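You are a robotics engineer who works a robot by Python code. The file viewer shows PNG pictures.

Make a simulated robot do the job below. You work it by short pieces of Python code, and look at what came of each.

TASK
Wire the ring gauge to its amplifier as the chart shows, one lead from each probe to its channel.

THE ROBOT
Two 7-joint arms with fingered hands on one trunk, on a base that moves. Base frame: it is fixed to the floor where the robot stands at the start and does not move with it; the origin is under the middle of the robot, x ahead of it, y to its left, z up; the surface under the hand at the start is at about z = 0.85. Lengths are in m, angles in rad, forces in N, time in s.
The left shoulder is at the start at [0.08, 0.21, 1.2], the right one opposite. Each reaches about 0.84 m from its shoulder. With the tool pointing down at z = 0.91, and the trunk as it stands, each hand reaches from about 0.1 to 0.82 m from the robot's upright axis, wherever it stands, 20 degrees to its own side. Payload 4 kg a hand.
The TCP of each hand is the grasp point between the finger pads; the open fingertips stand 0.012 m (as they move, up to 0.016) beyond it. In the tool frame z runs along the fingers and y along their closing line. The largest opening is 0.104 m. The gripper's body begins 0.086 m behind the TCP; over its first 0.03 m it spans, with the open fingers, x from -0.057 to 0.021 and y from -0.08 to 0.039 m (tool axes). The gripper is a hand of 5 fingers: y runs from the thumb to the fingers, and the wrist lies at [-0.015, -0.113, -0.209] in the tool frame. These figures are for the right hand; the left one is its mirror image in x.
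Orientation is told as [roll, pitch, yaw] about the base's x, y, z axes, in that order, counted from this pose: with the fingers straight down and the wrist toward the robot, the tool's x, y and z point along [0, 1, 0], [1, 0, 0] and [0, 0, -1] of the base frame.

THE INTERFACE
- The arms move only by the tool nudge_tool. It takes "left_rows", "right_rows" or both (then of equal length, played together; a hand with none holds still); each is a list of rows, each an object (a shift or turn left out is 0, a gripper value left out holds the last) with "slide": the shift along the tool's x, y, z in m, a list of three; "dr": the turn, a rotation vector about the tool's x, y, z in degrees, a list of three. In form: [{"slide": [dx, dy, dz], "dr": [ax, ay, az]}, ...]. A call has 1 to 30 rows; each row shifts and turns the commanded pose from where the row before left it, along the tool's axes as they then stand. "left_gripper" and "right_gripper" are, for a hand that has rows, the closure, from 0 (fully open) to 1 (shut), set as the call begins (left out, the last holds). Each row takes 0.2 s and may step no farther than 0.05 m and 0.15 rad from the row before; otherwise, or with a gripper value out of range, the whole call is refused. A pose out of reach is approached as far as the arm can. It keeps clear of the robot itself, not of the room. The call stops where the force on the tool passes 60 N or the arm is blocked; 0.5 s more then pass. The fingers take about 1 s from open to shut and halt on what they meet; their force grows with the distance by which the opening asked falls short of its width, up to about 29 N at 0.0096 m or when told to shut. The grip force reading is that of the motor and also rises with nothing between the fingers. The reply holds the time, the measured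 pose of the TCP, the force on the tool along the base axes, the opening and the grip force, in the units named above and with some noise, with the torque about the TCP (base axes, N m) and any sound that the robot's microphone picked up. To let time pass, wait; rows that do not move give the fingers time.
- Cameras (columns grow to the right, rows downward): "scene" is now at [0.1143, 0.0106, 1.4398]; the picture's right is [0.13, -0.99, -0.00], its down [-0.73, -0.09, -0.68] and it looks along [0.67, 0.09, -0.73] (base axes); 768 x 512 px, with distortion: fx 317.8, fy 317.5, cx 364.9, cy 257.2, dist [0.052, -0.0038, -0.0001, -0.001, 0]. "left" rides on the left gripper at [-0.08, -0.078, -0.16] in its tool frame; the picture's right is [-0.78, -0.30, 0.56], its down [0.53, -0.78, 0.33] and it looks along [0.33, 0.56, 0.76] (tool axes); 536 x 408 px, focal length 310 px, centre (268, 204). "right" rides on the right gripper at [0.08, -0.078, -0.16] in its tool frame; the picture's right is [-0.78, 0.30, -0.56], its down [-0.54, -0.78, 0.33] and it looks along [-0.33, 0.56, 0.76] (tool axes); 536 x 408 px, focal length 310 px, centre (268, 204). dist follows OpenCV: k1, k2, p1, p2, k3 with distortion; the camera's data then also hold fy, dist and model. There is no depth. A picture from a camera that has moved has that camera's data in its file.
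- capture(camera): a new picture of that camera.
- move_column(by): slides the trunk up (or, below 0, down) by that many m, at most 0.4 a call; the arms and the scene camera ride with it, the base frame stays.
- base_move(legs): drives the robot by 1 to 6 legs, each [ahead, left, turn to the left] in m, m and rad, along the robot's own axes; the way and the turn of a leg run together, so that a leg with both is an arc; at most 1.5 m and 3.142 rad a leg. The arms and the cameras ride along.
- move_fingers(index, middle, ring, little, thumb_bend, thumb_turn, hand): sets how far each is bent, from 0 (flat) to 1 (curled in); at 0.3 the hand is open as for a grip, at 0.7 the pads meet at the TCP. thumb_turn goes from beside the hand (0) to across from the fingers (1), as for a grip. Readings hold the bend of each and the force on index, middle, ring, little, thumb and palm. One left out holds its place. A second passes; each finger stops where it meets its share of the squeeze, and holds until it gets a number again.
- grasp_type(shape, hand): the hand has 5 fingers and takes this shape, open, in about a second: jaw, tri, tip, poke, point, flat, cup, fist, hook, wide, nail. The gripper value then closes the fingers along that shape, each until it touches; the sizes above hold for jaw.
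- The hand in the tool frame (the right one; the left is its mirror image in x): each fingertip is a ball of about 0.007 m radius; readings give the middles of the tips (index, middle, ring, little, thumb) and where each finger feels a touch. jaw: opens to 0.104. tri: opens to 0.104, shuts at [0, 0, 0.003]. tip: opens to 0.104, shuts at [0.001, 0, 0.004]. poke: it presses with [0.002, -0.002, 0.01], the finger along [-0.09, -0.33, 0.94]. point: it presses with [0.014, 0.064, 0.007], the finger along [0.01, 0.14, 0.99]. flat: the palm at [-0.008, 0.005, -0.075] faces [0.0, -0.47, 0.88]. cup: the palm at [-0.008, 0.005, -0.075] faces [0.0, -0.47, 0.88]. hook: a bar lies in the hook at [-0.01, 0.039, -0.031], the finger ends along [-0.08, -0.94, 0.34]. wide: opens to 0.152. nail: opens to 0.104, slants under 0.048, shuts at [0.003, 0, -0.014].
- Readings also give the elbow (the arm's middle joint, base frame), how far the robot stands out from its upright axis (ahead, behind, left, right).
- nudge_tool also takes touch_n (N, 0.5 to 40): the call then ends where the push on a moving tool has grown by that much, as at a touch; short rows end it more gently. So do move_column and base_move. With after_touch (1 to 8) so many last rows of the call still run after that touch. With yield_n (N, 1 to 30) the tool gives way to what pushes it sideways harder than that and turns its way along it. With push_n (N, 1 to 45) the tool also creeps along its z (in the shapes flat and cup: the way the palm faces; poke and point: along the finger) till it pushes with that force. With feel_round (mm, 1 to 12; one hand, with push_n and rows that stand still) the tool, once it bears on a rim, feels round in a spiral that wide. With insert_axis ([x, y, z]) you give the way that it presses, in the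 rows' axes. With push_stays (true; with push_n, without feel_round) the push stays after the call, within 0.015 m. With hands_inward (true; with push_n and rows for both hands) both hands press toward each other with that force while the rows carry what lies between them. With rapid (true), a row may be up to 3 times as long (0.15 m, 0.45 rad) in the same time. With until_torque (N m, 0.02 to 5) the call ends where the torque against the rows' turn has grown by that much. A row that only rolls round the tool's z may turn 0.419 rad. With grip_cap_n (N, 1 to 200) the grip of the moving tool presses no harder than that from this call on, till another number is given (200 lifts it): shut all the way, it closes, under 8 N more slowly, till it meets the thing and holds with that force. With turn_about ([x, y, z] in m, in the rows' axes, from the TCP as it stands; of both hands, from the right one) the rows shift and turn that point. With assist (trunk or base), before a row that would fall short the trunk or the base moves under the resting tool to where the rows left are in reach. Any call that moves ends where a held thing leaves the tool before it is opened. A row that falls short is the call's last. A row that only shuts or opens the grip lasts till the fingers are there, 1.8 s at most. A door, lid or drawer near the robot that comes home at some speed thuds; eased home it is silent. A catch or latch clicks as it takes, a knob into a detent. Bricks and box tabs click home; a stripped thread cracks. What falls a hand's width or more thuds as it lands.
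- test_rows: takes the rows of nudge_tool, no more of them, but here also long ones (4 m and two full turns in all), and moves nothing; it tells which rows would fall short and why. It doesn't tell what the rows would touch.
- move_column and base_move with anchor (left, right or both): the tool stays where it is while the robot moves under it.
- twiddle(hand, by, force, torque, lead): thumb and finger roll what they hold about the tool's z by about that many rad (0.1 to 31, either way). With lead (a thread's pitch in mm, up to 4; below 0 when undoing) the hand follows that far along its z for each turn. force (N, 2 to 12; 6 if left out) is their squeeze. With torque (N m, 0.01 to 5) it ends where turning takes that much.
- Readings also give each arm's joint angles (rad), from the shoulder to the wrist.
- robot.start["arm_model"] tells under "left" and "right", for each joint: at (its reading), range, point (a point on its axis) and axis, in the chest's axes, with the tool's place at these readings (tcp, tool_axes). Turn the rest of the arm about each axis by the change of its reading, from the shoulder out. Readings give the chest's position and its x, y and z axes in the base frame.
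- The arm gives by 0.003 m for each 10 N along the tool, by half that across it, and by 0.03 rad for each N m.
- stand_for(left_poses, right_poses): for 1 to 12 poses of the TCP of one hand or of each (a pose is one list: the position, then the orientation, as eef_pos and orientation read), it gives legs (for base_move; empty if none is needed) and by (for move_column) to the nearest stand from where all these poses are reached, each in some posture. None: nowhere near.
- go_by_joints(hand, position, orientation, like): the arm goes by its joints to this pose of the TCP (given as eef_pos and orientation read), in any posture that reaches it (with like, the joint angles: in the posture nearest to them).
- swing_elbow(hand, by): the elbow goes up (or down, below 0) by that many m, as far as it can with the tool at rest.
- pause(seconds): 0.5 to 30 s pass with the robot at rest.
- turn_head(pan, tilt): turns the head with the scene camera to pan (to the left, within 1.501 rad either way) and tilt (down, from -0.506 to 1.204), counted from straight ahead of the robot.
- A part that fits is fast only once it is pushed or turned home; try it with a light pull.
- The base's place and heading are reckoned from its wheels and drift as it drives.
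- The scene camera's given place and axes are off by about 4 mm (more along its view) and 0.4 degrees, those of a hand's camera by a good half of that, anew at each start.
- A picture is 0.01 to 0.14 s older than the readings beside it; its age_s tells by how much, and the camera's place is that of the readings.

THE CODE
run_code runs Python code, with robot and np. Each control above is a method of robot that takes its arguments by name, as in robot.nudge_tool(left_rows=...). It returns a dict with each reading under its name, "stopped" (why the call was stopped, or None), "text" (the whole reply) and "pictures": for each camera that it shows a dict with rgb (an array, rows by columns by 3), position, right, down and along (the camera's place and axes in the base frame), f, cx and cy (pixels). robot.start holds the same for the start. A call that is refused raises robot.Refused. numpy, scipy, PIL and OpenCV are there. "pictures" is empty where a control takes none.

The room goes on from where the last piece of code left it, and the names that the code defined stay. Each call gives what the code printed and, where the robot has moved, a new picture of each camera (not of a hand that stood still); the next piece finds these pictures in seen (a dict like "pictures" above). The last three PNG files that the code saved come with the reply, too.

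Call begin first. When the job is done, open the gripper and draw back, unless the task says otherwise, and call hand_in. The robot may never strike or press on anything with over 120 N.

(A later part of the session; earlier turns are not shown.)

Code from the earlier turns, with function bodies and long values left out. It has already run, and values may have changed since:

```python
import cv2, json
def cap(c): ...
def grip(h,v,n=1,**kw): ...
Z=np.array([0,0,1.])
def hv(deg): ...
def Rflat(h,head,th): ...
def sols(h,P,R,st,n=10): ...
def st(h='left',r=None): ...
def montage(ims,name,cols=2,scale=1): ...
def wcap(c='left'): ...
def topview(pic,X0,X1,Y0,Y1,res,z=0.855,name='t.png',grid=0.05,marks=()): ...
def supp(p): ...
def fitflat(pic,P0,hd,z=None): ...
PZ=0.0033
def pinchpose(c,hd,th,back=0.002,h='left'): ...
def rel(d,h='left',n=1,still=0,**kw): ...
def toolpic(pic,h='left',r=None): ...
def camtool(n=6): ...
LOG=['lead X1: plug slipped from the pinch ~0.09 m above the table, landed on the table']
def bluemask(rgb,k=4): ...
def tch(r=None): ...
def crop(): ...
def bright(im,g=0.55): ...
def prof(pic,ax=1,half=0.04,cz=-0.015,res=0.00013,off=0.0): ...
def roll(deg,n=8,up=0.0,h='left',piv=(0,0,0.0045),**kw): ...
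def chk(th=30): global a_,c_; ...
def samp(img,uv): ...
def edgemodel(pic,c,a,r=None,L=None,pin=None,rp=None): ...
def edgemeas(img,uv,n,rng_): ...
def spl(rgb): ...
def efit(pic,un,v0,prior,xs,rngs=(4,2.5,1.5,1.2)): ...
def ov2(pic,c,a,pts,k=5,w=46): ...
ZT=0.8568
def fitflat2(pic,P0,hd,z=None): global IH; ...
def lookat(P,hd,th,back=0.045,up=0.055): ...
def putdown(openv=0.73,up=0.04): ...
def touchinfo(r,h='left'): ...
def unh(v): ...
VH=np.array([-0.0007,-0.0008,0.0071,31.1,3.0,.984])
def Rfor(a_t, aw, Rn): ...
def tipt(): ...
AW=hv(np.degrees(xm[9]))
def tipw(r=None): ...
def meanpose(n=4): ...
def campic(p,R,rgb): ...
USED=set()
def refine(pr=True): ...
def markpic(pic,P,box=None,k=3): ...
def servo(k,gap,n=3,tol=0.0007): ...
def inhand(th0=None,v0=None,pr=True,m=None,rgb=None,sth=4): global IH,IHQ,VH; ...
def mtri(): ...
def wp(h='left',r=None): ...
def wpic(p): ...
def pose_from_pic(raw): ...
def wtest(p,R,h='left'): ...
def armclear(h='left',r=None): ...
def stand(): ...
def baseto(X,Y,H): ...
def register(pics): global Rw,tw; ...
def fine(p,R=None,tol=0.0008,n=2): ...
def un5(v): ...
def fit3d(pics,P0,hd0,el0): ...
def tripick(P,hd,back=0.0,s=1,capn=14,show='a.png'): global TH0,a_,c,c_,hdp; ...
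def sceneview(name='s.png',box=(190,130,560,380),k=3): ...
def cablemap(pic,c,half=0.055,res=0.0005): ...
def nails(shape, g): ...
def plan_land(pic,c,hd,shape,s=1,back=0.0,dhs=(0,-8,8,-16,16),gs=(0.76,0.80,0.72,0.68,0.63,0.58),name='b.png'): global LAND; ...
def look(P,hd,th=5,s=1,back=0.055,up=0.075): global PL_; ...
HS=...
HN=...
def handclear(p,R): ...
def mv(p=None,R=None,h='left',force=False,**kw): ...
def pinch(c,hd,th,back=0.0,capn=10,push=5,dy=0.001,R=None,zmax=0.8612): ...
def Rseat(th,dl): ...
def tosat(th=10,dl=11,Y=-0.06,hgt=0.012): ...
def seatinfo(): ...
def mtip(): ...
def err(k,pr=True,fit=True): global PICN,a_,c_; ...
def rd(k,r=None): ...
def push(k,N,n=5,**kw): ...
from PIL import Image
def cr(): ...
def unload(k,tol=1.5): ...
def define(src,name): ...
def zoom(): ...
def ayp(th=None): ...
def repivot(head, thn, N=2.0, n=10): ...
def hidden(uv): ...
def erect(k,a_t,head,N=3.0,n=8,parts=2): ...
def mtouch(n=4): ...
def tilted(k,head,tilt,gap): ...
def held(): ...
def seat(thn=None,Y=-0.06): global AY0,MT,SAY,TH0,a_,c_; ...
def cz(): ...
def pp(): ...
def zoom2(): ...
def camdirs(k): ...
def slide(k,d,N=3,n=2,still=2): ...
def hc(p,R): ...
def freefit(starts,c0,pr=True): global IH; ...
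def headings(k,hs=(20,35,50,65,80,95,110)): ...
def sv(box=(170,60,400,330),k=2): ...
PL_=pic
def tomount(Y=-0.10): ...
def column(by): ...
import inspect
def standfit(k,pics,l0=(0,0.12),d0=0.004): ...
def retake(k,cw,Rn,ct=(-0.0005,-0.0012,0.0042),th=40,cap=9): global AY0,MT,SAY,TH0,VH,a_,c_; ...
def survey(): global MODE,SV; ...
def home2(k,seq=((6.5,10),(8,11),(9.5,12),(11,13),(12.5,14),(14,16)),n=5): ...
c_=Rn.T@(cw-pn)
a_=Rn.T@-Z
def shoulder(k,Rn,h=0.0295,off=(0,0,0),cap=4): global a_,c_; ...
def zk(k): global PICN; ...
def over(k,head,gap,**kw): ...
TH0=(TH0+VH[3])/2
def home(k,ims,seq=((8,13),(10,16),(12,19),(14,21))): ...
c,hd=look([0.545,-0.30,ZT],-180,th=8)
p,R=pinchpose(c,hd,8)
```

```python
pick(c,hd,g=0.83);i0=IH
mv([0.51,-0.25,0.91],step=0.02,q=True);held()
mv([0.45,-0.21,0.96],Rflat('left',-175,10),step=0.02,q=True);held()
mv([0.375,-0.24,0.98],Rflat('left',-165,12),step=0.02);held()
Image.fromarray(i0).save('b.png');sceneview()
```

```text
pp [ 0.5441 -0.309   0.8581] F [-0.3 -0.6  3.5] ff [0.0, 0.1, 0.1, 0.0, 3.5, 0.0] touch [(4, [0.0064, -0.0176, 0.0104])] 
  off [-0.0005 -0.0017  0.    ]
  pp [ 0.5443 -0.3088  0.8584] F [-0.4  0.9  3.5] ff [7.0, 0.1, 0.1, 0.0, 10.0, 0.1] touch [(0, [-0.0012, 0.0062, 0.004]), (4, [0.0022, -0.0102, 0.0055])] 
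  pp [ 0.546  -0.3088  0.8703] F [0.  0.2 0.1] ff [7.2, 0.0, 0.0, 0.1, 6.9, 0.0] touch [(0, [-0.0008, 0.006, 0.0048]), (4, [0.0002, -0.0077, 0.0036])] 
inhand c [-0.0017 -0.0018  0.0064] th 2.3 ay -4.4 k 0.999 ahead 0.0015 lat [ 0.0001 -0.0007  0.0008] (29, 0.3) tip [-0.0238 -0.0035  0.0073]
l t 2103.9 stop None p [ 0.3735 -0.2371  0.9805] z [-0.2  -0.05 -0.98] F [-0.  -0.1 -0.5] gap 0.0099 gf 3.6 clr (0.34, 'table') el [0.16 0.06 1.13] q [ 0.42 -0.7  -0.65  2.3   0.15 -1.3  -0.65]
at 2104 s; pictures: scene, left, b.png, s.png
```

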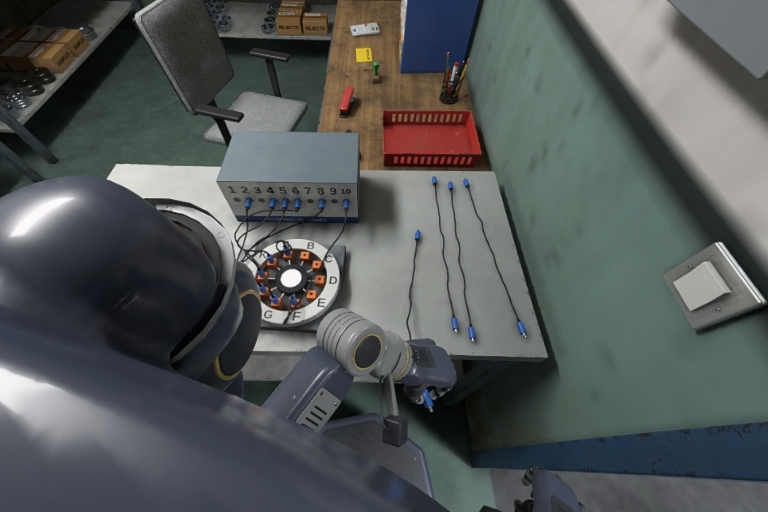

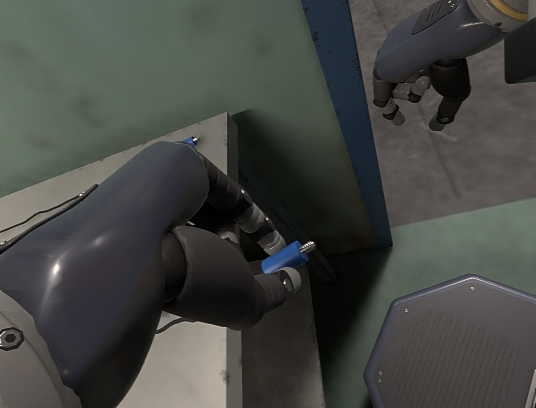

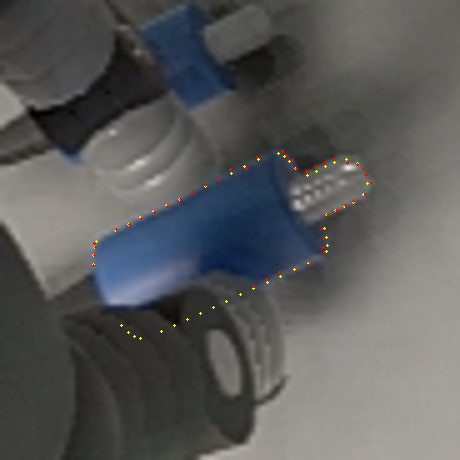

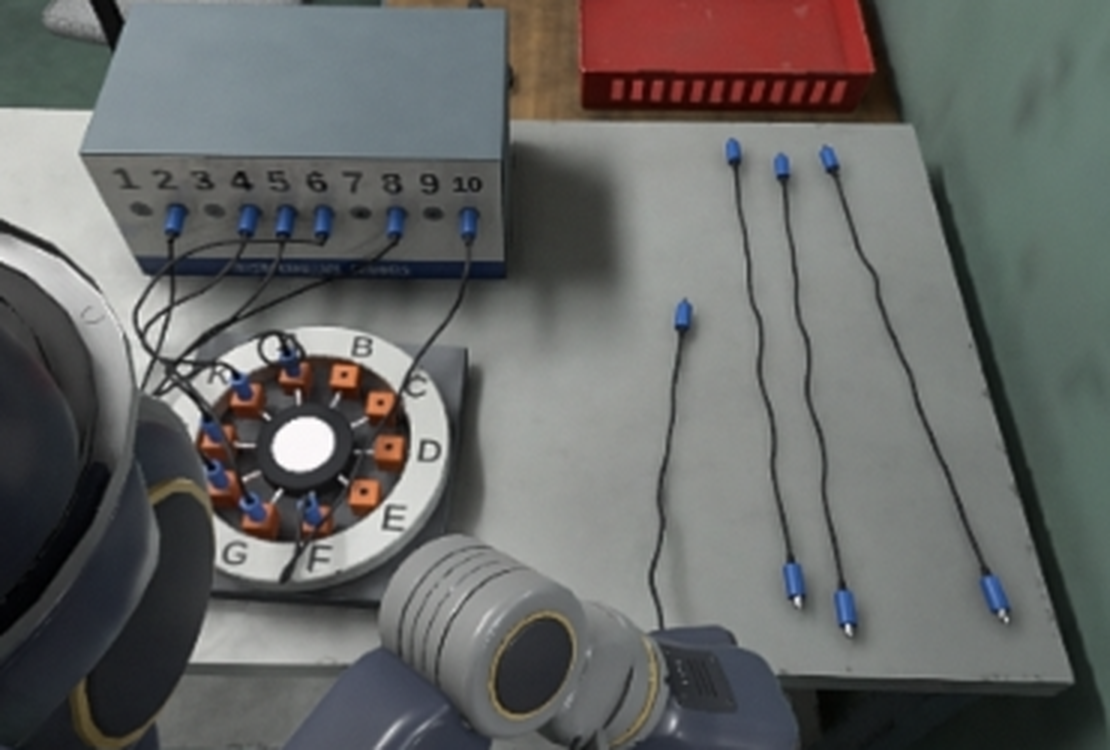

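```python
mv([0.52,-0.17,1.07],Rflat('left',-135,10),step=0.025,q=True);held()
mv([0.68,-0.08,1.08],Rflat('left',-100,10),step=0.025,q=True);held()
mv([0.79,-0.04,1.045],Rflat('left',-90,10),step=0.025,q=True);held()
seatedge(43,-0.03)
headings('B',(35,50,65,80,95,110))
```

```text
inhand c [-0.0025 -0.0015  0.0069] th -0.6 ay 2.1 k 0.999 ahead 0.0008 lat [0.     0.0003 0.0004] (36, 0.11) tip [-0.0246 -0.0007  0.0066]
  pp [ 0.8563 -0.0266  1.0193] F [-0.1 -1.   0. ] ff [2.5, 0.0, 0.0, 0.1, 2.7, 0.0] touch [(0, [-0.0006, 0.0052, 0.005]), (4, [-0.0004, -0.0065, 0.0053])] stopped in row 6 (left hand): the force on the tool changed by as much as was asked; the c
  pp [ 0.8572 -0.0265  1.0196] F [ 0.3 -1.5  1.3] ff [3.1, 0.0, 0.0, 0.0, 2.6, 0.0] touch [(0, [-0.001, 0.0054, 0.005]), (4, [-0.0001, -0.007, 0.0041])] 
  pp [ 0.8569 -0.0271  1.0177] F [-0.  -0.1  0.2] ff [2.5, 0.0, 0.1, 0.0, 2.4, 0.0] touch [(0, [-0.0001, 0.0061, 0.0049]), (4, [0.0002, -0.0076, 0.0035])] 
  pp [ 0.8565 -0.0258  1.0201] F [-0.6  1.   2.3] ff [2.7, 0.1, 0.1, 0.0, 2.5, 0.1] touch [(0, [-0.0004, 0.0061, 0.005]), (4, [0.0005, -0.0078, 0.0041])] 
  pp [ 0.8567 -0.0258  1.0192] F [-0.3  0.2  1.8] ff [2.7, 0.0, 0.1, 0.0, 2.6, 0.0] touch [(0, [0.0002, 0.0064, 0.0058]), (4, [0.0008, -0.0068, 0.004])] 
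inhand c [-0.0014 -0.0028  0.0057] th 43.3 ay 0.9 k 1.001 ahead 0.0009 lat [-0.0002 -0.0019 -0.0002] (34, 0.22) tip [-0.0176 -0.0024  0.0209]
  plug at [ 0.8541 -0.0284  1.018 ] [ 0.0173 -0.9998  0.0022]
  pp [ 0.8601 -0.0256  1.0177] F [-0.3  0.1  2.9] ff [3.6, 0.0, 0.0, 0.0, 3.2, 0.0] touch [(0, [-0.0001, 0.0058, 0.0044]), (4, [0.0011, -0.0081, 0.0041])] 
  pp [ 0.8587 -0.0265  1.0163] F [0.3 0.  4.7] ff [5.3, 0.0, 0.1, 0.0, 3.0, 0.1] touch [(0, [0.001, 0.0083, 0.006]), (4, [0.0004, -0.0077, 0.0028])] 
  t 2127.0 gap 0.0101 ff [6.8, 0.0, 0.0, 0.0, 6.8, 0.0] touch [(0, [-0.0012, 0.0058, 0.0042]), (4, [0.0008, -0.0078, 0.0044])] tips [-0.0014, 0.0103, 0.0039] [0.0002, -0.0136, 0.0032] F [-0.5  0.2  0.2]
MT [-0.0004 -0.0011  0.0041] [-0.0011 -0.0017  0.0037]
inhand c [-0.0022 -0.0018  0.007 ] th 41.7 ay 2.5 k 0.999 ahead 0.0032 lat [ 0.0007 -0.0009  0.0008] (40, 0.2) tip [-0.0187 -0.0009  0.0218]
35 [(0.0273, 'plugA', 'tIP'), (0.0396, 'plate', 'iDIP'), (0.0475, 'plugK', 'tIP')] [(0.68, 0.21, 'chart')]
50 [(0.0355, 'plugA', 'tIP'), (0.0396, 'plate', 'iDIP'), (0.057, 'plugK', 'tIP')] [(0.7, 0.23, 'table')]
65 [(0.0396, 'plate', 'iDIP'), (0.0429, 'plugA', 'tIP'), (0.0596, 'table', 'iDIP')] [(0.17, 0.2, 'chart')]
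80 [(0.0396, 'plate', 'iDIP'), (0.0493, 'plugA', 'tIP'), (0.0594, 'plug8', 'iPIP')] [(0.82, 0.22, 'table')]
95 [(0.0396, 'plate', 'iDIP'), (0.0472, 'plugA', 'iDIP'), (0.0503, 'plug8', 'iPIP')] [(0.5, 0.21, 'table')]
110 [(0.0372, 'plug8', 'iMCP'), (0.0396, 'plate', 'iDIP'), (0.0409, 'plugA', 'iDIP')] [(0.45, 0.2, 'amp')]
at 2129 s; pictures: scene, left, b.png
```

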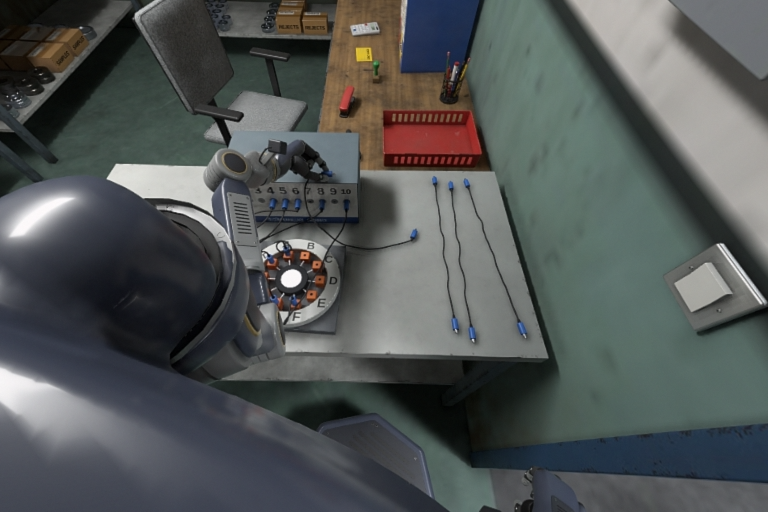

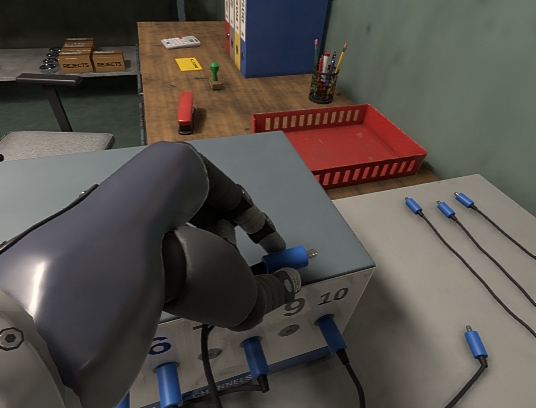

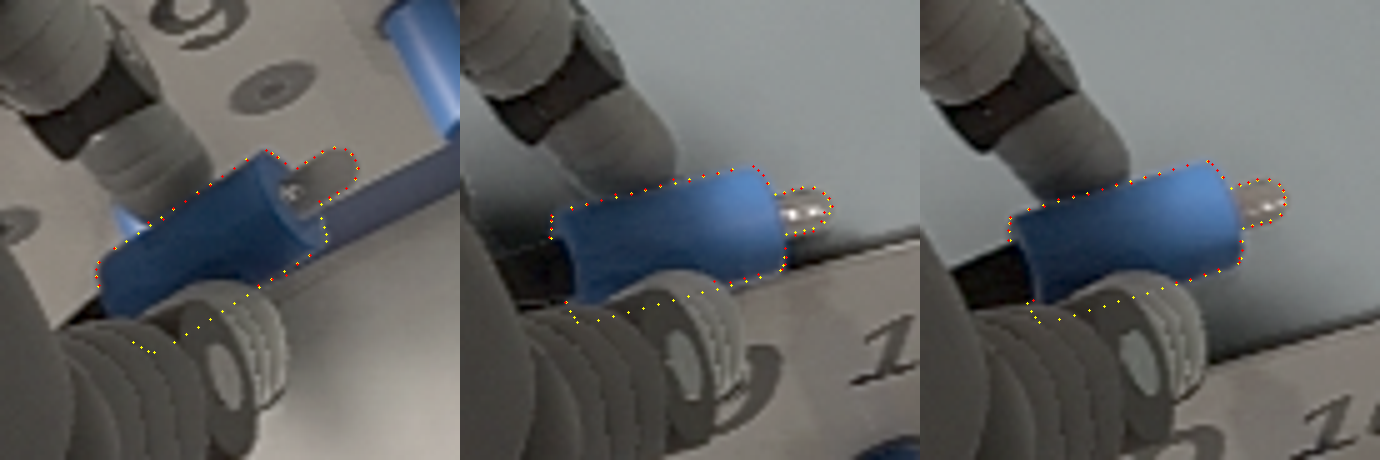

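```python
toprobe('B',72,via=[0.70,0.06,1.05])
```

```text
l t 2136.2 stop None p [0.7154 0.0239 0.9626] z [ 0.2   0.72 -0.67] F [-0.6  0.1  0.2] gap 0.0091 gf 7.2 clr (0.24, 'table') el [0.29 0.01 1.05] q [ 0.74 -0.18 -0.48  1.88 -0.84 -1.07 -0.15]
  t 2137.1 gap 0.0091 ff [6.8, 0.0, 0.1, 0.0, 6.8, 0.0] touch [(0, [-0.0007, 0.0057, 0.0046]), (4, [-0.0005, -0.0077, 0.0043])] tips [-0.0014, 0.0103, 0.0039] [-0.0005, -0.0134, 0.0024] F [-0.3  0.2  0.4]
refine ['B', 'C', 'D', 7, 9] [ 0.0003 -0.0021 -0.0009 -0.0001 -0.0012  0.0011] res 0.16
  tip-hole mm [ 2.3  1.  37.5] axis [ 0.022  0.057 -0.998] th 45.4 ay 2.6 (30, 0.19) by readings [ 1.   1.1 38. ]
at 2137 s; pictures: scene, left, b.png
```

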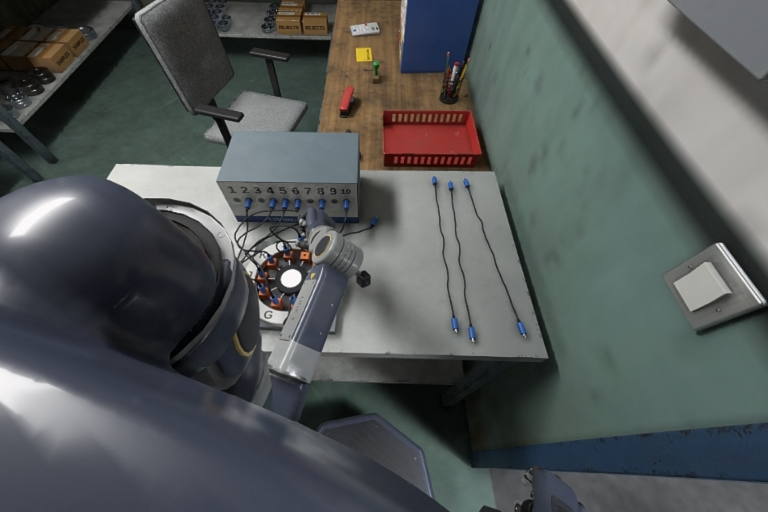

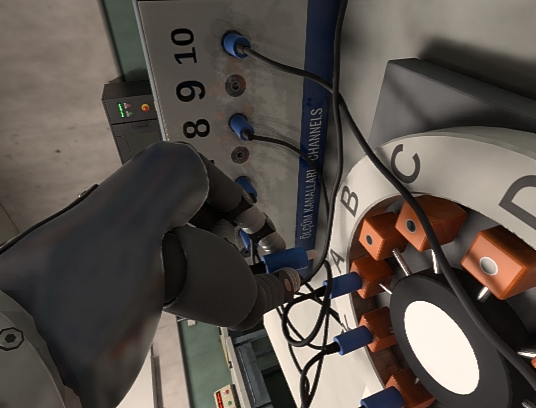

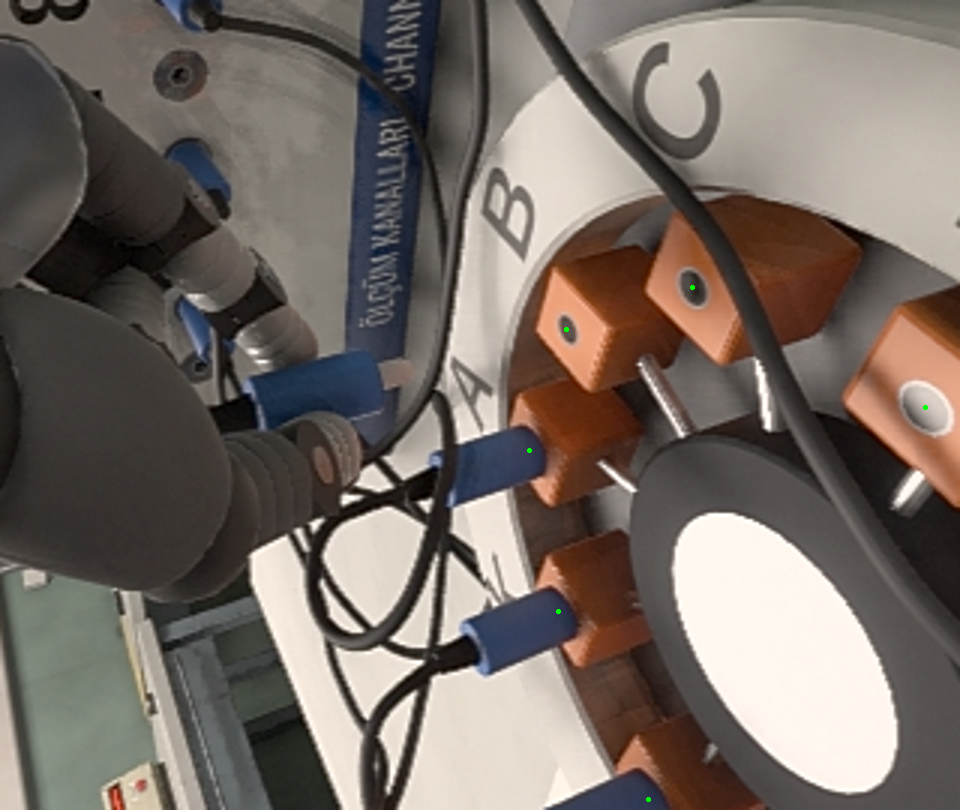

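```python
PS=wcap('scene') if 'camera' in inspect.signature(wcap).parameters or len(inspect.signature(wcap).parameters)>0 else None
topview(PS,0.70,0.95,-0.30,-0.02,0.0005,z=0.857,name='t.png')
for X,Y,hd in ((0.86,-0.145,-20),(0.86,-0.145,-50)):
    for dz in (0,-0.05,-0.10):
        s_=np.array(stand());s_[3]+=dz
        p,R=pinchpose(np.array([X,Y,ZT]),hd,12)
        print(hd,dz,[o for o in handclear(p,R) if o[1]!='table'][:2],[(round(float(x[0]),2)) for x in sols('left',p,R,s_,4)[:1]])
```

```text
-20 0 [(-0.0028, 'amp', 'iPIP'), (0.0175, 'plug10', 'lMCP')] [0.58]
-20 -0.05 [(-0.0028, 'amp', 'iPIP'), (0.0175, 'plug10', 'lMCP')] [0.49]
-20 -0.1 [(-0.0028, 'amp', 'iPIP'), (0.0175, 'plug10', 'lMCP')] [0.39]
-50 0 [(-0.013, 'amp', 'rMCP'), (0.0025, 'plug10', 'lMCP')] [0.55]
-50 -0.05 [(-0.013, 'amp', 'rMCP'), (0.0025, 'plug10', 'lMCP')] [0.55]
-50 -0.1 [(-0.013, 'amp', 'rMCP'), (0.0025, 'plug10', 'lMCP')] [0.55]
at 2137 s; pictures: t.png
```

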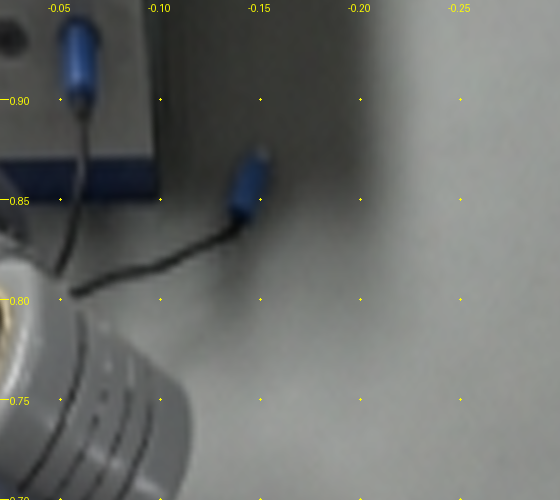

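```python
TH0=43.5;ims=[lineup('B',72)]
o,v,u=enter('B',ims)
if o[2]>0.0008:
    o=sink('B',ims)
    if o[2]>0.0025:
        r=push('B',7,n=5,grip_cap_n=10);o,v,u=cerr('B');ims.append(zoomk('B'))
Image.fromarray(np.hstack(ims)).save('b.png')
```

```text
tip-hole mm [ 0.4 -1.4 14.4] axis [-0.032 -0.038 -0.999] th 42.7 ay 1.8 (35, 0.14) by readings [-1.4  0.2 14.8]
  tip-hole mm [ 1.3 -3.   6.5] axis [-0.042 -0.06  -0.997] th 38.8 ay 0.2 (33, 0.17) by readings [ 0.5 -2.3  8.6]
  tip-hole mm [-1.8  0.9  4.4] axis [-0.046 -0.063 -0.997] th 38.5 ay 0.1 (34, 0.16) by readings [-2.8  3.7  4.9]
  tip-hole mm [-0.2 -0.5  4.4] axis [-0.039 -0.057 -0.998] th 38.9 ay 0.3 (37, 0.14) by readings [-1.6  0.7  5.2]
  rd [-1.9  0.8 -2.8] F [0.4 0.2 1.5] ff 7.2 6.7 tips [-0.001, 0.0107, 0.004] [-0.0004, -0.0126, 0.0026]  []
  middle: view 0.9 across -0.2 depth 2.4 mm; lean across 0.3, th 44.8 (32, 0.15)
  rd [-0.9  0.7 -2.8] F [ 0.3 -0.2  2.9] ff 8.6 8.3 tips [-0.001, 0.0107, 0.004] [0.0008, -0.0121, 0.0038]  []
  middle: view 0.6 across 0.7 depth 3.0 mm; lean across -1.8, th 47.2 (32, 0.19)
  rd [-1.2  1.  -2.6] F [ 0.4 -0.6  2.7] ff 8.4 8.0 tips [-0.001, 0.0107, 0.004] [0.0003, -0.013, 0.0038]  []
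  rd [-1.6  0.8 -3.8] F [ 0.2 -0.1  4.4] ff 8.7 8.0 tips [-0.001, 0.0107, 0.004] [0.0003, -0.013, 0.0038]  []
  middle: view 0.4 across 0.1 depth 3.2 mm; lean across -0.3, th 44.8 (28, 0.19)
  rd [-1.2 -0.3 -5.3] F [ 0.6 -0.1  5.5] ff 9.9 9.3 tips [-0.001, 0.0107, 0.004] [0.0001, -0.0114, 0.0027]  []
  middle: view 0.4 across 0.5 depth 4.4 mm; lean across -1.2, th 46.2 (28, 0.18)
at 2149 s; pictures: scene, left, b.png
```

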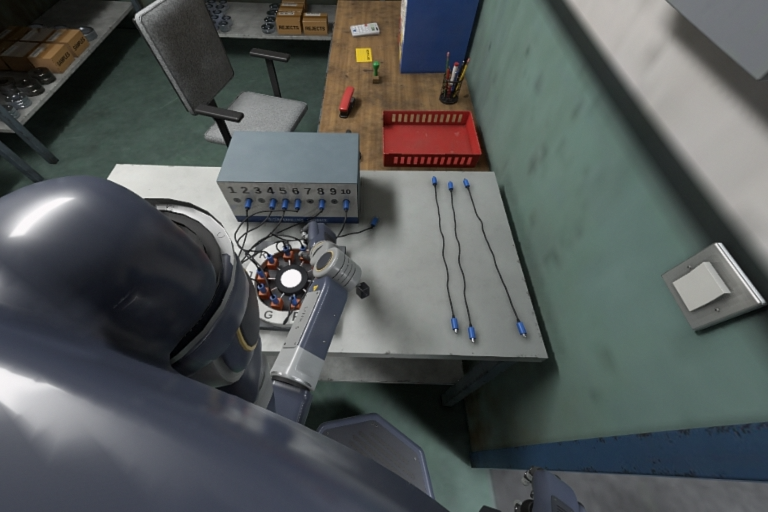

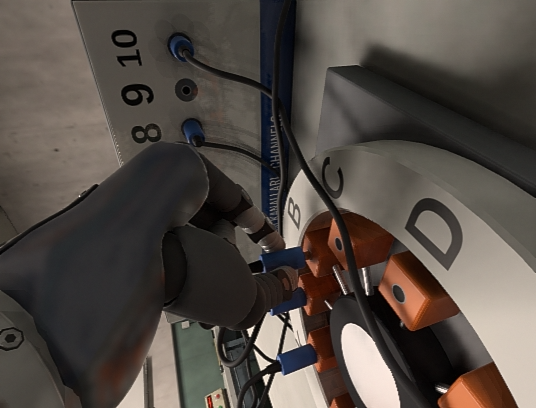

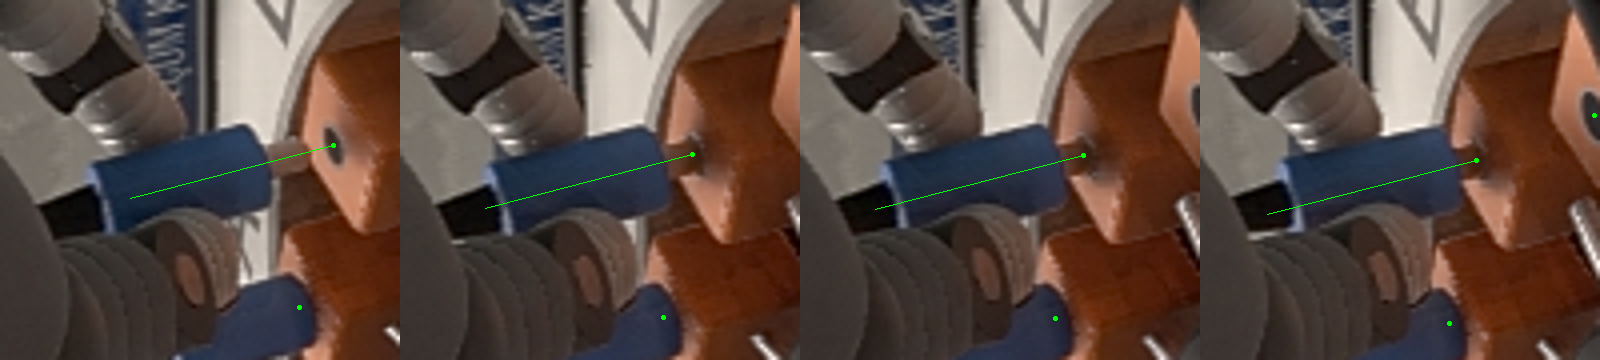

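```python
ok=home2('B',seq=((8.5,11),(10,12),(11.5,13)));print(ok);Image.fromarray(zk('B')).save('b.png')
```

```text
rd [-1.7  0.9 -4.1] F [ 0.7 -0.1  7.1] ff 11.0 11.0 tips [-0.001, 0.0107, 0.004] [0.0001, -0.0114, 0.0027]  []
  rd [-1.1  0.  -6.7] F [0.2 0.  8.8] ff 11.4 11.8 tips [-0.001, 0.0107, 0.004] [0.0001, -0.0114, 0.0027]  []
  rd [-1.6  0.  -6.6] F [ 0.2  0.1 10.3] ff 12.0 12.1 tips [-0.001, 0.0107, 0.004] [0.0001, -0.0114, 0.0027]  []
False
at 2153 s; pictures: scene, b.png
```

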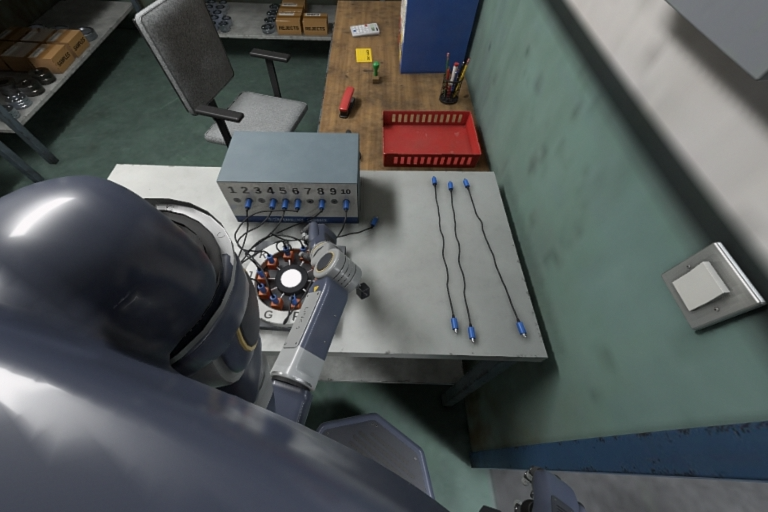

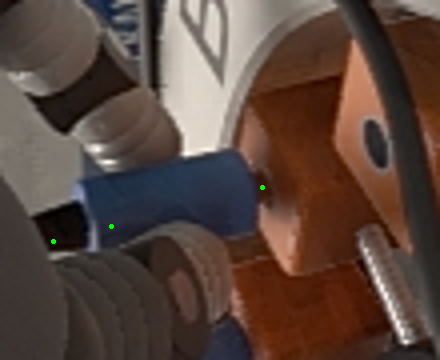

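```python
ok=home2('B',seq=((13,14),(14.5,15),(16,16)));print(ok);Image.fromarray(zk('B')).save('b.png')
```

```text
rd [ -0.8   0.4 -10.9] F [-0.6  0.1  9.3] ff 12.8 14.4 tips [-0.0005, 0.0096, 0.0043] [0.0001, -0.0114, 0.0027]  [('heard', 'snap')]
     ['heard: snap']
True
at 2154 s; pictures: scene, left, b.png
```

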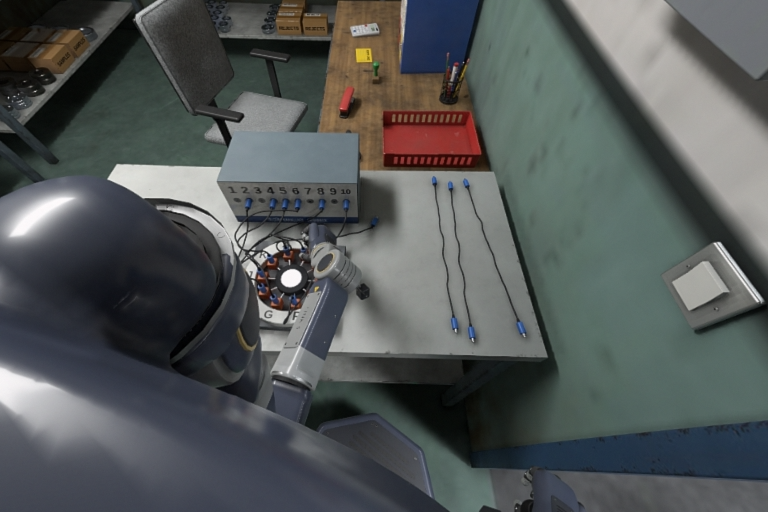

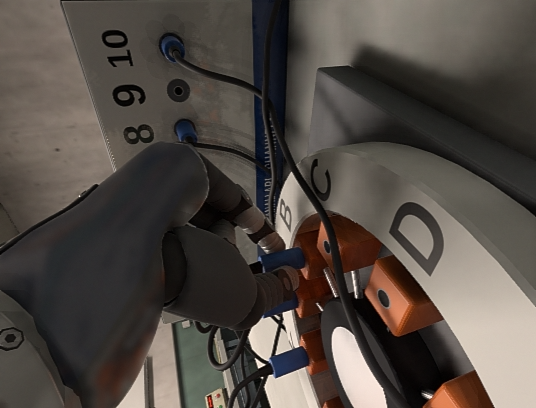

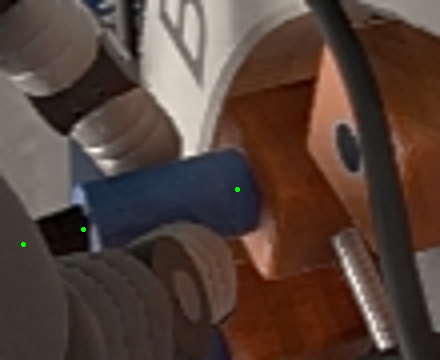

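```python
letgo('B',0.80)
mv([0.68,0.03,1.05],Rflat('left',-95,-10),q=True);grip('left',0.76,n=1)
p_,R_,SV=refine();topview(SV,0.52,0.90,-0.26,0.22,0.0006,z=0.89,name='t.png')
mv([0.75,-0.14,1.02],Rflat('left',-50,10),q=True)
mv([0.78,-0.16,0.96],Rflat('left',-15,12),q=True);P1=wcap()
c,hd=fitflat2(P1,[0.858,-0.146,ZT],-25)
Image.fromarray(IH).save('b.png')
```

```text
rd [ -2.1  -0.6 -10.2] F [-0.7 -0.3  1.3] ff 12.4 13.2 tips [-0.0005, 0.0096, 0.0043] [-0.0009, -0.0135, 0.003]  []
  t 2161.6 gap 0.0194 ff [0.1, 0.0, 0.1, 0.0, 0.0, 0.0] touch [] tips [0.0001, 0.0181, 0.0043] [-0.0001, -0.0179, 0.0033] F [ 0.4 -0.8 -0.3]
refine ['C', 'D', 'E', 7, 9] [-0.0002  0.0007 -0.0007  0.0007  0.0006  0.0011] res 0.13
flat [ 0.8563 -0.1502  0.8568] hd -20.7 (52, 0.11)
at 2170 s; pictures: scene, left, t.png, b.png
```

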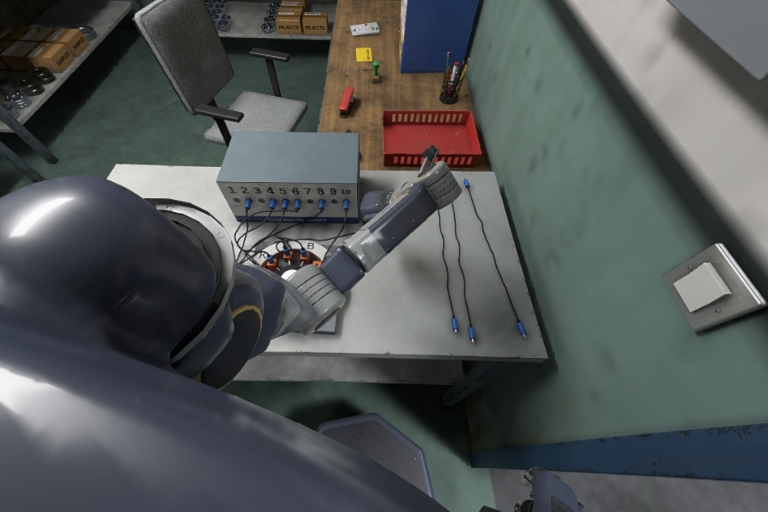

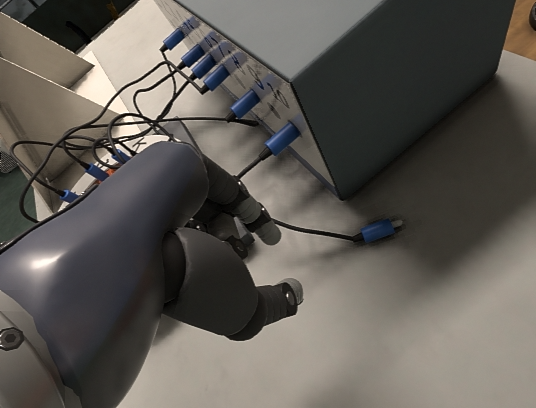

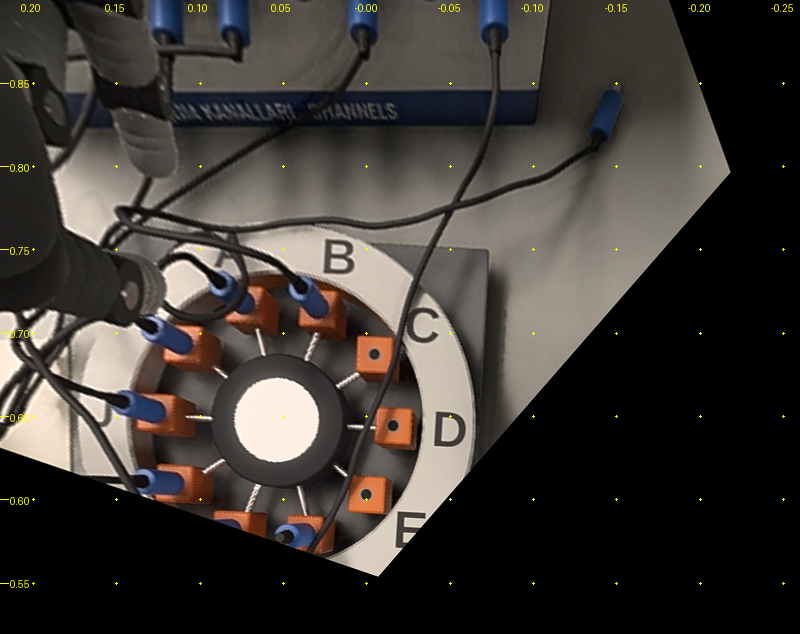

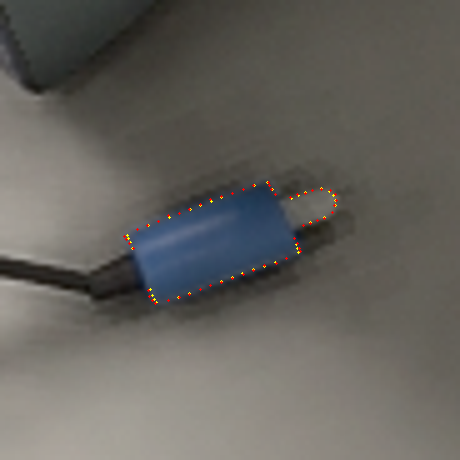

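```python
for hh in (hd,hd+8):
  for th in (8,14,20,26):
    R=Rflat('left',hh,th);p=c-hv(hd)*0.002-R[:,2]*PZ
    print(round(hh),th,[o for o in handclear(p,R) if o[1]!='table'][:2],wtest(p-Z*0.004,R))
print(HN, np.round(HS[:6],3))
```

```text
-21 8 [(0.0035, 'amp', 'iPIP'), (0.0204, 'plug10', 'lMCP')] every row is in reach
-21 14 [(0.002, 'amp', 'iPIP'), (0.0217, 'plug10', 'rMCP')] every row is in reach
-21 20 [(0.0006, 'amp', 'iPIP'), (0.0231, 'plug10', 'rMCP')] every row is in reach
-21 26 [(-0.0009, 'amp', 'iPIP'), (0.0234, 'plug10', 'iMCP')] every row is in reach
-13 8 [(0.002, 'amp', 'iPIP'), (0.0252, 'plug10', 'rMCP')] every row is in reach
-13 14 [(0.0011, 'amp', 'iPIP'), (0.0259, 'plug10', 'rMCP')] every row is in reach
-13 20 [(0.0002, 'amp', 'iPIP'), (0.0261, 'plug10', 'iMCP')] every row is in reach
-13 26 [(-0.0007, 'amp', 'iPIP'), (0.0254, 'plug10', 'iMCP')] every row is in reach
['iDIP', 'iPIP', 'iMCP', 'mDIP', 'mPIP', 'rDIP', 'rPIP', 'rMCP', 'lDIP', 'lPIP', 'lMCP', 'tIP', 'tMP', 'tCMC', 'palm', 'palm2', 'heel', 'heel2', 'wrist', 'cam'] [[-0.004  0.028 -0.012  0.009]
 [-0.006  0.036 -0.036  0.01 ]
 [-0.008  0.028 -0.07   0.014]
 [ 0.009  0.    -0.029  0.008]
 [ 0.009  0.026 -0.029  0.009]
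 [ 0.027  0.    -0.038  0.008]]
at 2170 s; pictures: scene
```

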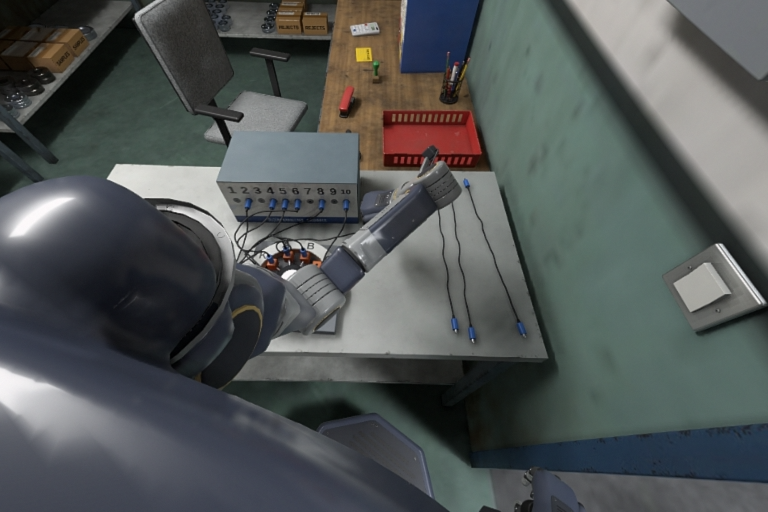

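```python
grip('left',0.80,n=1)
R=Rflat('left',hd-5,6);p=c-hv(hd)*0.002-R[:,2]*PZ
print([o for o in handclear(p,R) if o[1]!='table'][:3])
mv(p+[-0.035,-0.012,0.055],R,q=True);P2=wcap();c,hd=fitflat2(P2,c,hd)
mv(p+[0,-0.008,0.04],R,step=0.01,q=True)
pick(c,hd,hh=hd-5,g=0.80,th=6)
Image.fromarray(IH).save('b.png')
```

```text
[(0.0054, 'amp', 'iPIP'), (0.0161, 'plug10', 'lMCP'), (0.059, 'plate', 'lPIP')]
flat [ 0.856  -0.1504  0.8568] hd -20.6 (53, 0.13)
  pp [ 0.8552 -0.1487  0.8645] F [-1.6 -5.5  2. ] ff [0.0, 6.2, 0.0, 0.1, 0.0, 0.0] touch [(1, [0.012, 0.0397, -0.0741])] 
  off [-0.0002 -0.0007  0.    ]
  pp [ 0.8552 -0.1488  0.8647] F [-0.6 -7.   5.3] ff [4.3, 7.6, 0.0, 0.0, 2.7, 0.0] touch [(0, [-0.001, 0.0046, 0.0061]), (1, [0.0114, 0.039, -0.0735]), (4, [-0.0002, -0.0046, 0.0049])] 
Traceback (most recent call last):
  File "code277", line 6, in <module>
    pick(c,hd,hh=hd-5,g=0.80,th=6)
    ~~~~^^^^^^^^^^^^^^^^^^^^^^^^^^
  File "code74", line 38, in pinch
    if zz>zmax: raise Stop('pinch too high %.4f'%zz)
                ^^^^^^^^^^^^^^^^^^^^^^^^^^^^^^^^^^^^
Stop: pinch too high 0.8647
at 2180 s; pictures: scene, left
```

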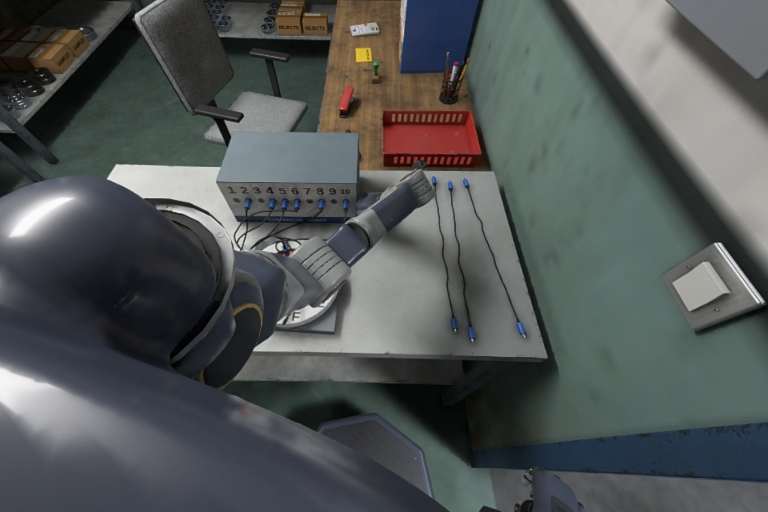

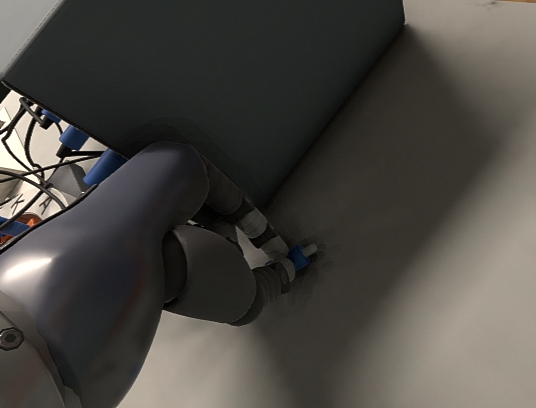

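```python
LOG.append("a knuckle touched the amplifier's side with ~7 N while picking a plug")
r=rel([-0.012,-0.035,-0.001],n=8,still=1,grip_cap_n=4);touchinfo(r)
grip('left',0.76,n=2);rel([-0.03,-0.005,0.05],n=3)
P1=wcap();topview(P1,0.78,0.92,-0.26,-0.08,0.0004,z=ZT,name='t.png')
```

```text
pp [ 0.8452 -0.1806  0.8637] F [-0.2  3.7  9.2] ff [8.8, 0.0, 0.1, 0.1, 2.7, 0.0] touch [(0, [-0.0011, 0.0057, 0.007]), (4, [-0.0004, -0.0029, 0.0059])]
at 2186 s; pictures: scene, left, t.png
```

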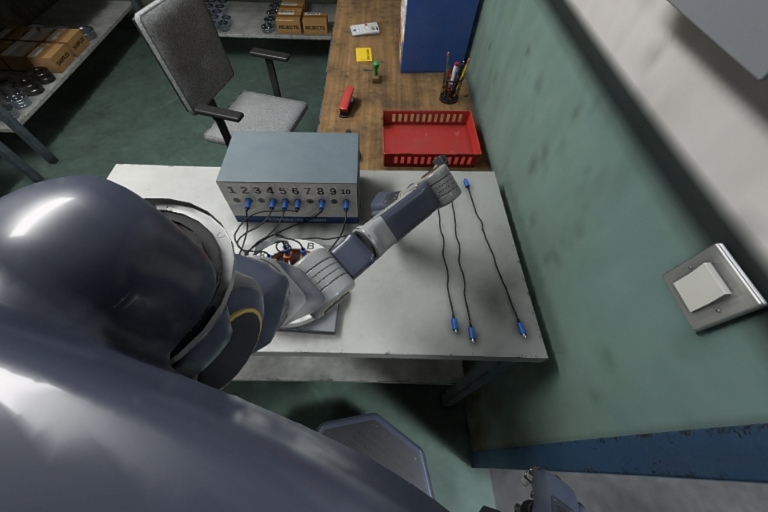

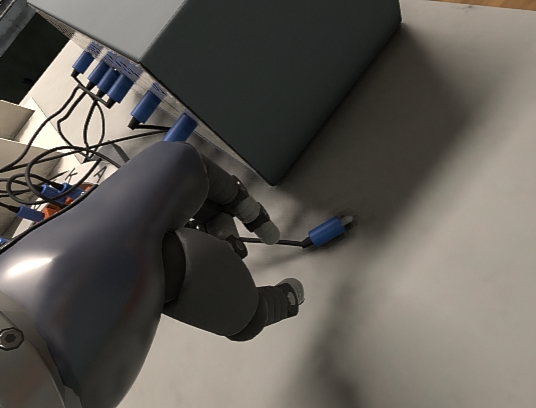

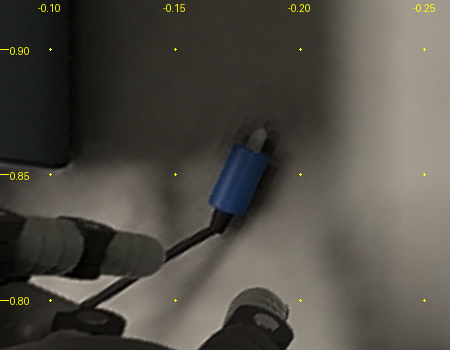

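```python
HS=np.vstack([HS,[0.012,0.028,-0.074,0.013]]);HN.append('mMCP')
c,hd=fitflat2(P1,[0.848,-0.176,ZT],-22)
p,R=pinchpose(c,hd,8);print([o for o in handclear(p,R) if o[1]!='table'][:2],wtest(p-Z*0.004,R))
pick(c,hd,g=0.76);i0=IH
mv([0.80,-0.17,0.90],step=0.02,q=True);held()
mv([0.77,-0.14,0.99],Rflat('left',-50,8),step=0.025,q=True);held()
mv([0.79,-0.03,1.045],Rflat('left',-90,10),step=0.025,q=True);held()
Image.fromarray(i0).save('b.png')
# which lean gives most room between two neighbours?
U0=set(USED);c0,a0,V0=c_.copy(),a_.copy(),VH.copy()
for th in (20,24,28,32,37,45,55):
    VH=np.array([-0.002,-0.002,0.0065,th,-2,1.]);c_,a_=unh(VH)[:2];c_=np.array([-0.0002,-0.002,0.0048])+a_*0.004
    p,R=over(9,0,0.0);print(th,handclear(p+AW*0.0094,R)[:4])
c_,a_,VH=c0,a0,V0
```

```text
flat [ 0.8484 -0.1756  0.8568] hd -24.5 (54, 0.1)
[(0.027, 'amp', 'mMCP'), (0.042, 'plug10', 'lMCP')] every row is in reach
  pp [ 0.8469 -0.1733  0.8585] F [-0.1  0.5  4. ] ff [2.8, 0.1, 0.0, 0.0, 1.9, 0.0] touch [(0, [0.001, 0.0227, 0.0123]), (4, [0.0062, -0.0218, 0.0106])] 
  off [-0.0011  0.0014  0.    ]
  pp [ 0.8466 -0.1731  0.8595] F [0.3 1.4 5.6] ff [6.0, 0.1, 0.1, 0.0, 6.0, 0.1] touch [(0, [0.0006, 0.007, 0.007]), (4, [0.0023, -0.0112, 0.0063])] 
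  pp [ 0.8473 -0.1734  0.87  ] F [-0.7  0.9 -1. ] ff [7.8, 0.0, 0.1, 0.0, 7.7, 0.0] touch [(0, [-0.0009, 0.0051, 0.0044]), (4, [-0.0002, -0.0081, 0.0041])] 
inhand c [-0.0034 -0.0029  0.0061] th 6.8 ay -3.6 k 1.000 ahead 0.0031 lat [ 0.0001 -0.0013  0.0001] (39, 0.2) tip [-0.0254 -0.0042  0.0088]
20 [(0.0012, 'plug8', 'iDIP'), (0.0044, 'plug10', 'tIP'), (0.0118, 'amp', 'iDIP'), (0.0525, 'plug6', 'iDIP')]
24 [(0.001, 'plug8', 'iDIP'), (0.0038, 'plug10', 'tIP'), (0.013, 'amp', 'iDIP'), (0.0525, 'plug6', 'iDIP')]
28 [(0.0008, 'plug8', 'iDIP'), (0.0031, 'plug10', 'tIP'), (0.0142, 'amp', 'iDIP'), (0.0525, 'plug6', 'iDIP')]
32 [(0.0004, 'plug8', 'iDIP'), (0.0023, 'plug10', 'tIP'), (0.0153, 'amp', 'iDIP'), (0.0524, 'plug6', 'iDIP')]
37 [(-0.0001, 'plug8', 'iDIP'), (0.0011, 'plug10', 'tIP'), (0.0167, 'amp', 'iDIP'), (0.0523, 'plug6', 'iDIP')]
45 [(-0.0012, 'plug8', 'iDIP'), (-0.0008, 'plug10', 'tIP'), (0.0188, 'amp', 'iDIP'), (0.051, 'ring', 'lPIP')]
55 [(-0.0033, 'plug10', 'tIP'), (-0.003, 'plug8', 'iDIP'), (0.0212, 'amp', 'iDIP'), (0.0411, 'ring', 'lPIP')]
at 2198 s; pictures: scene, left, b.png
```

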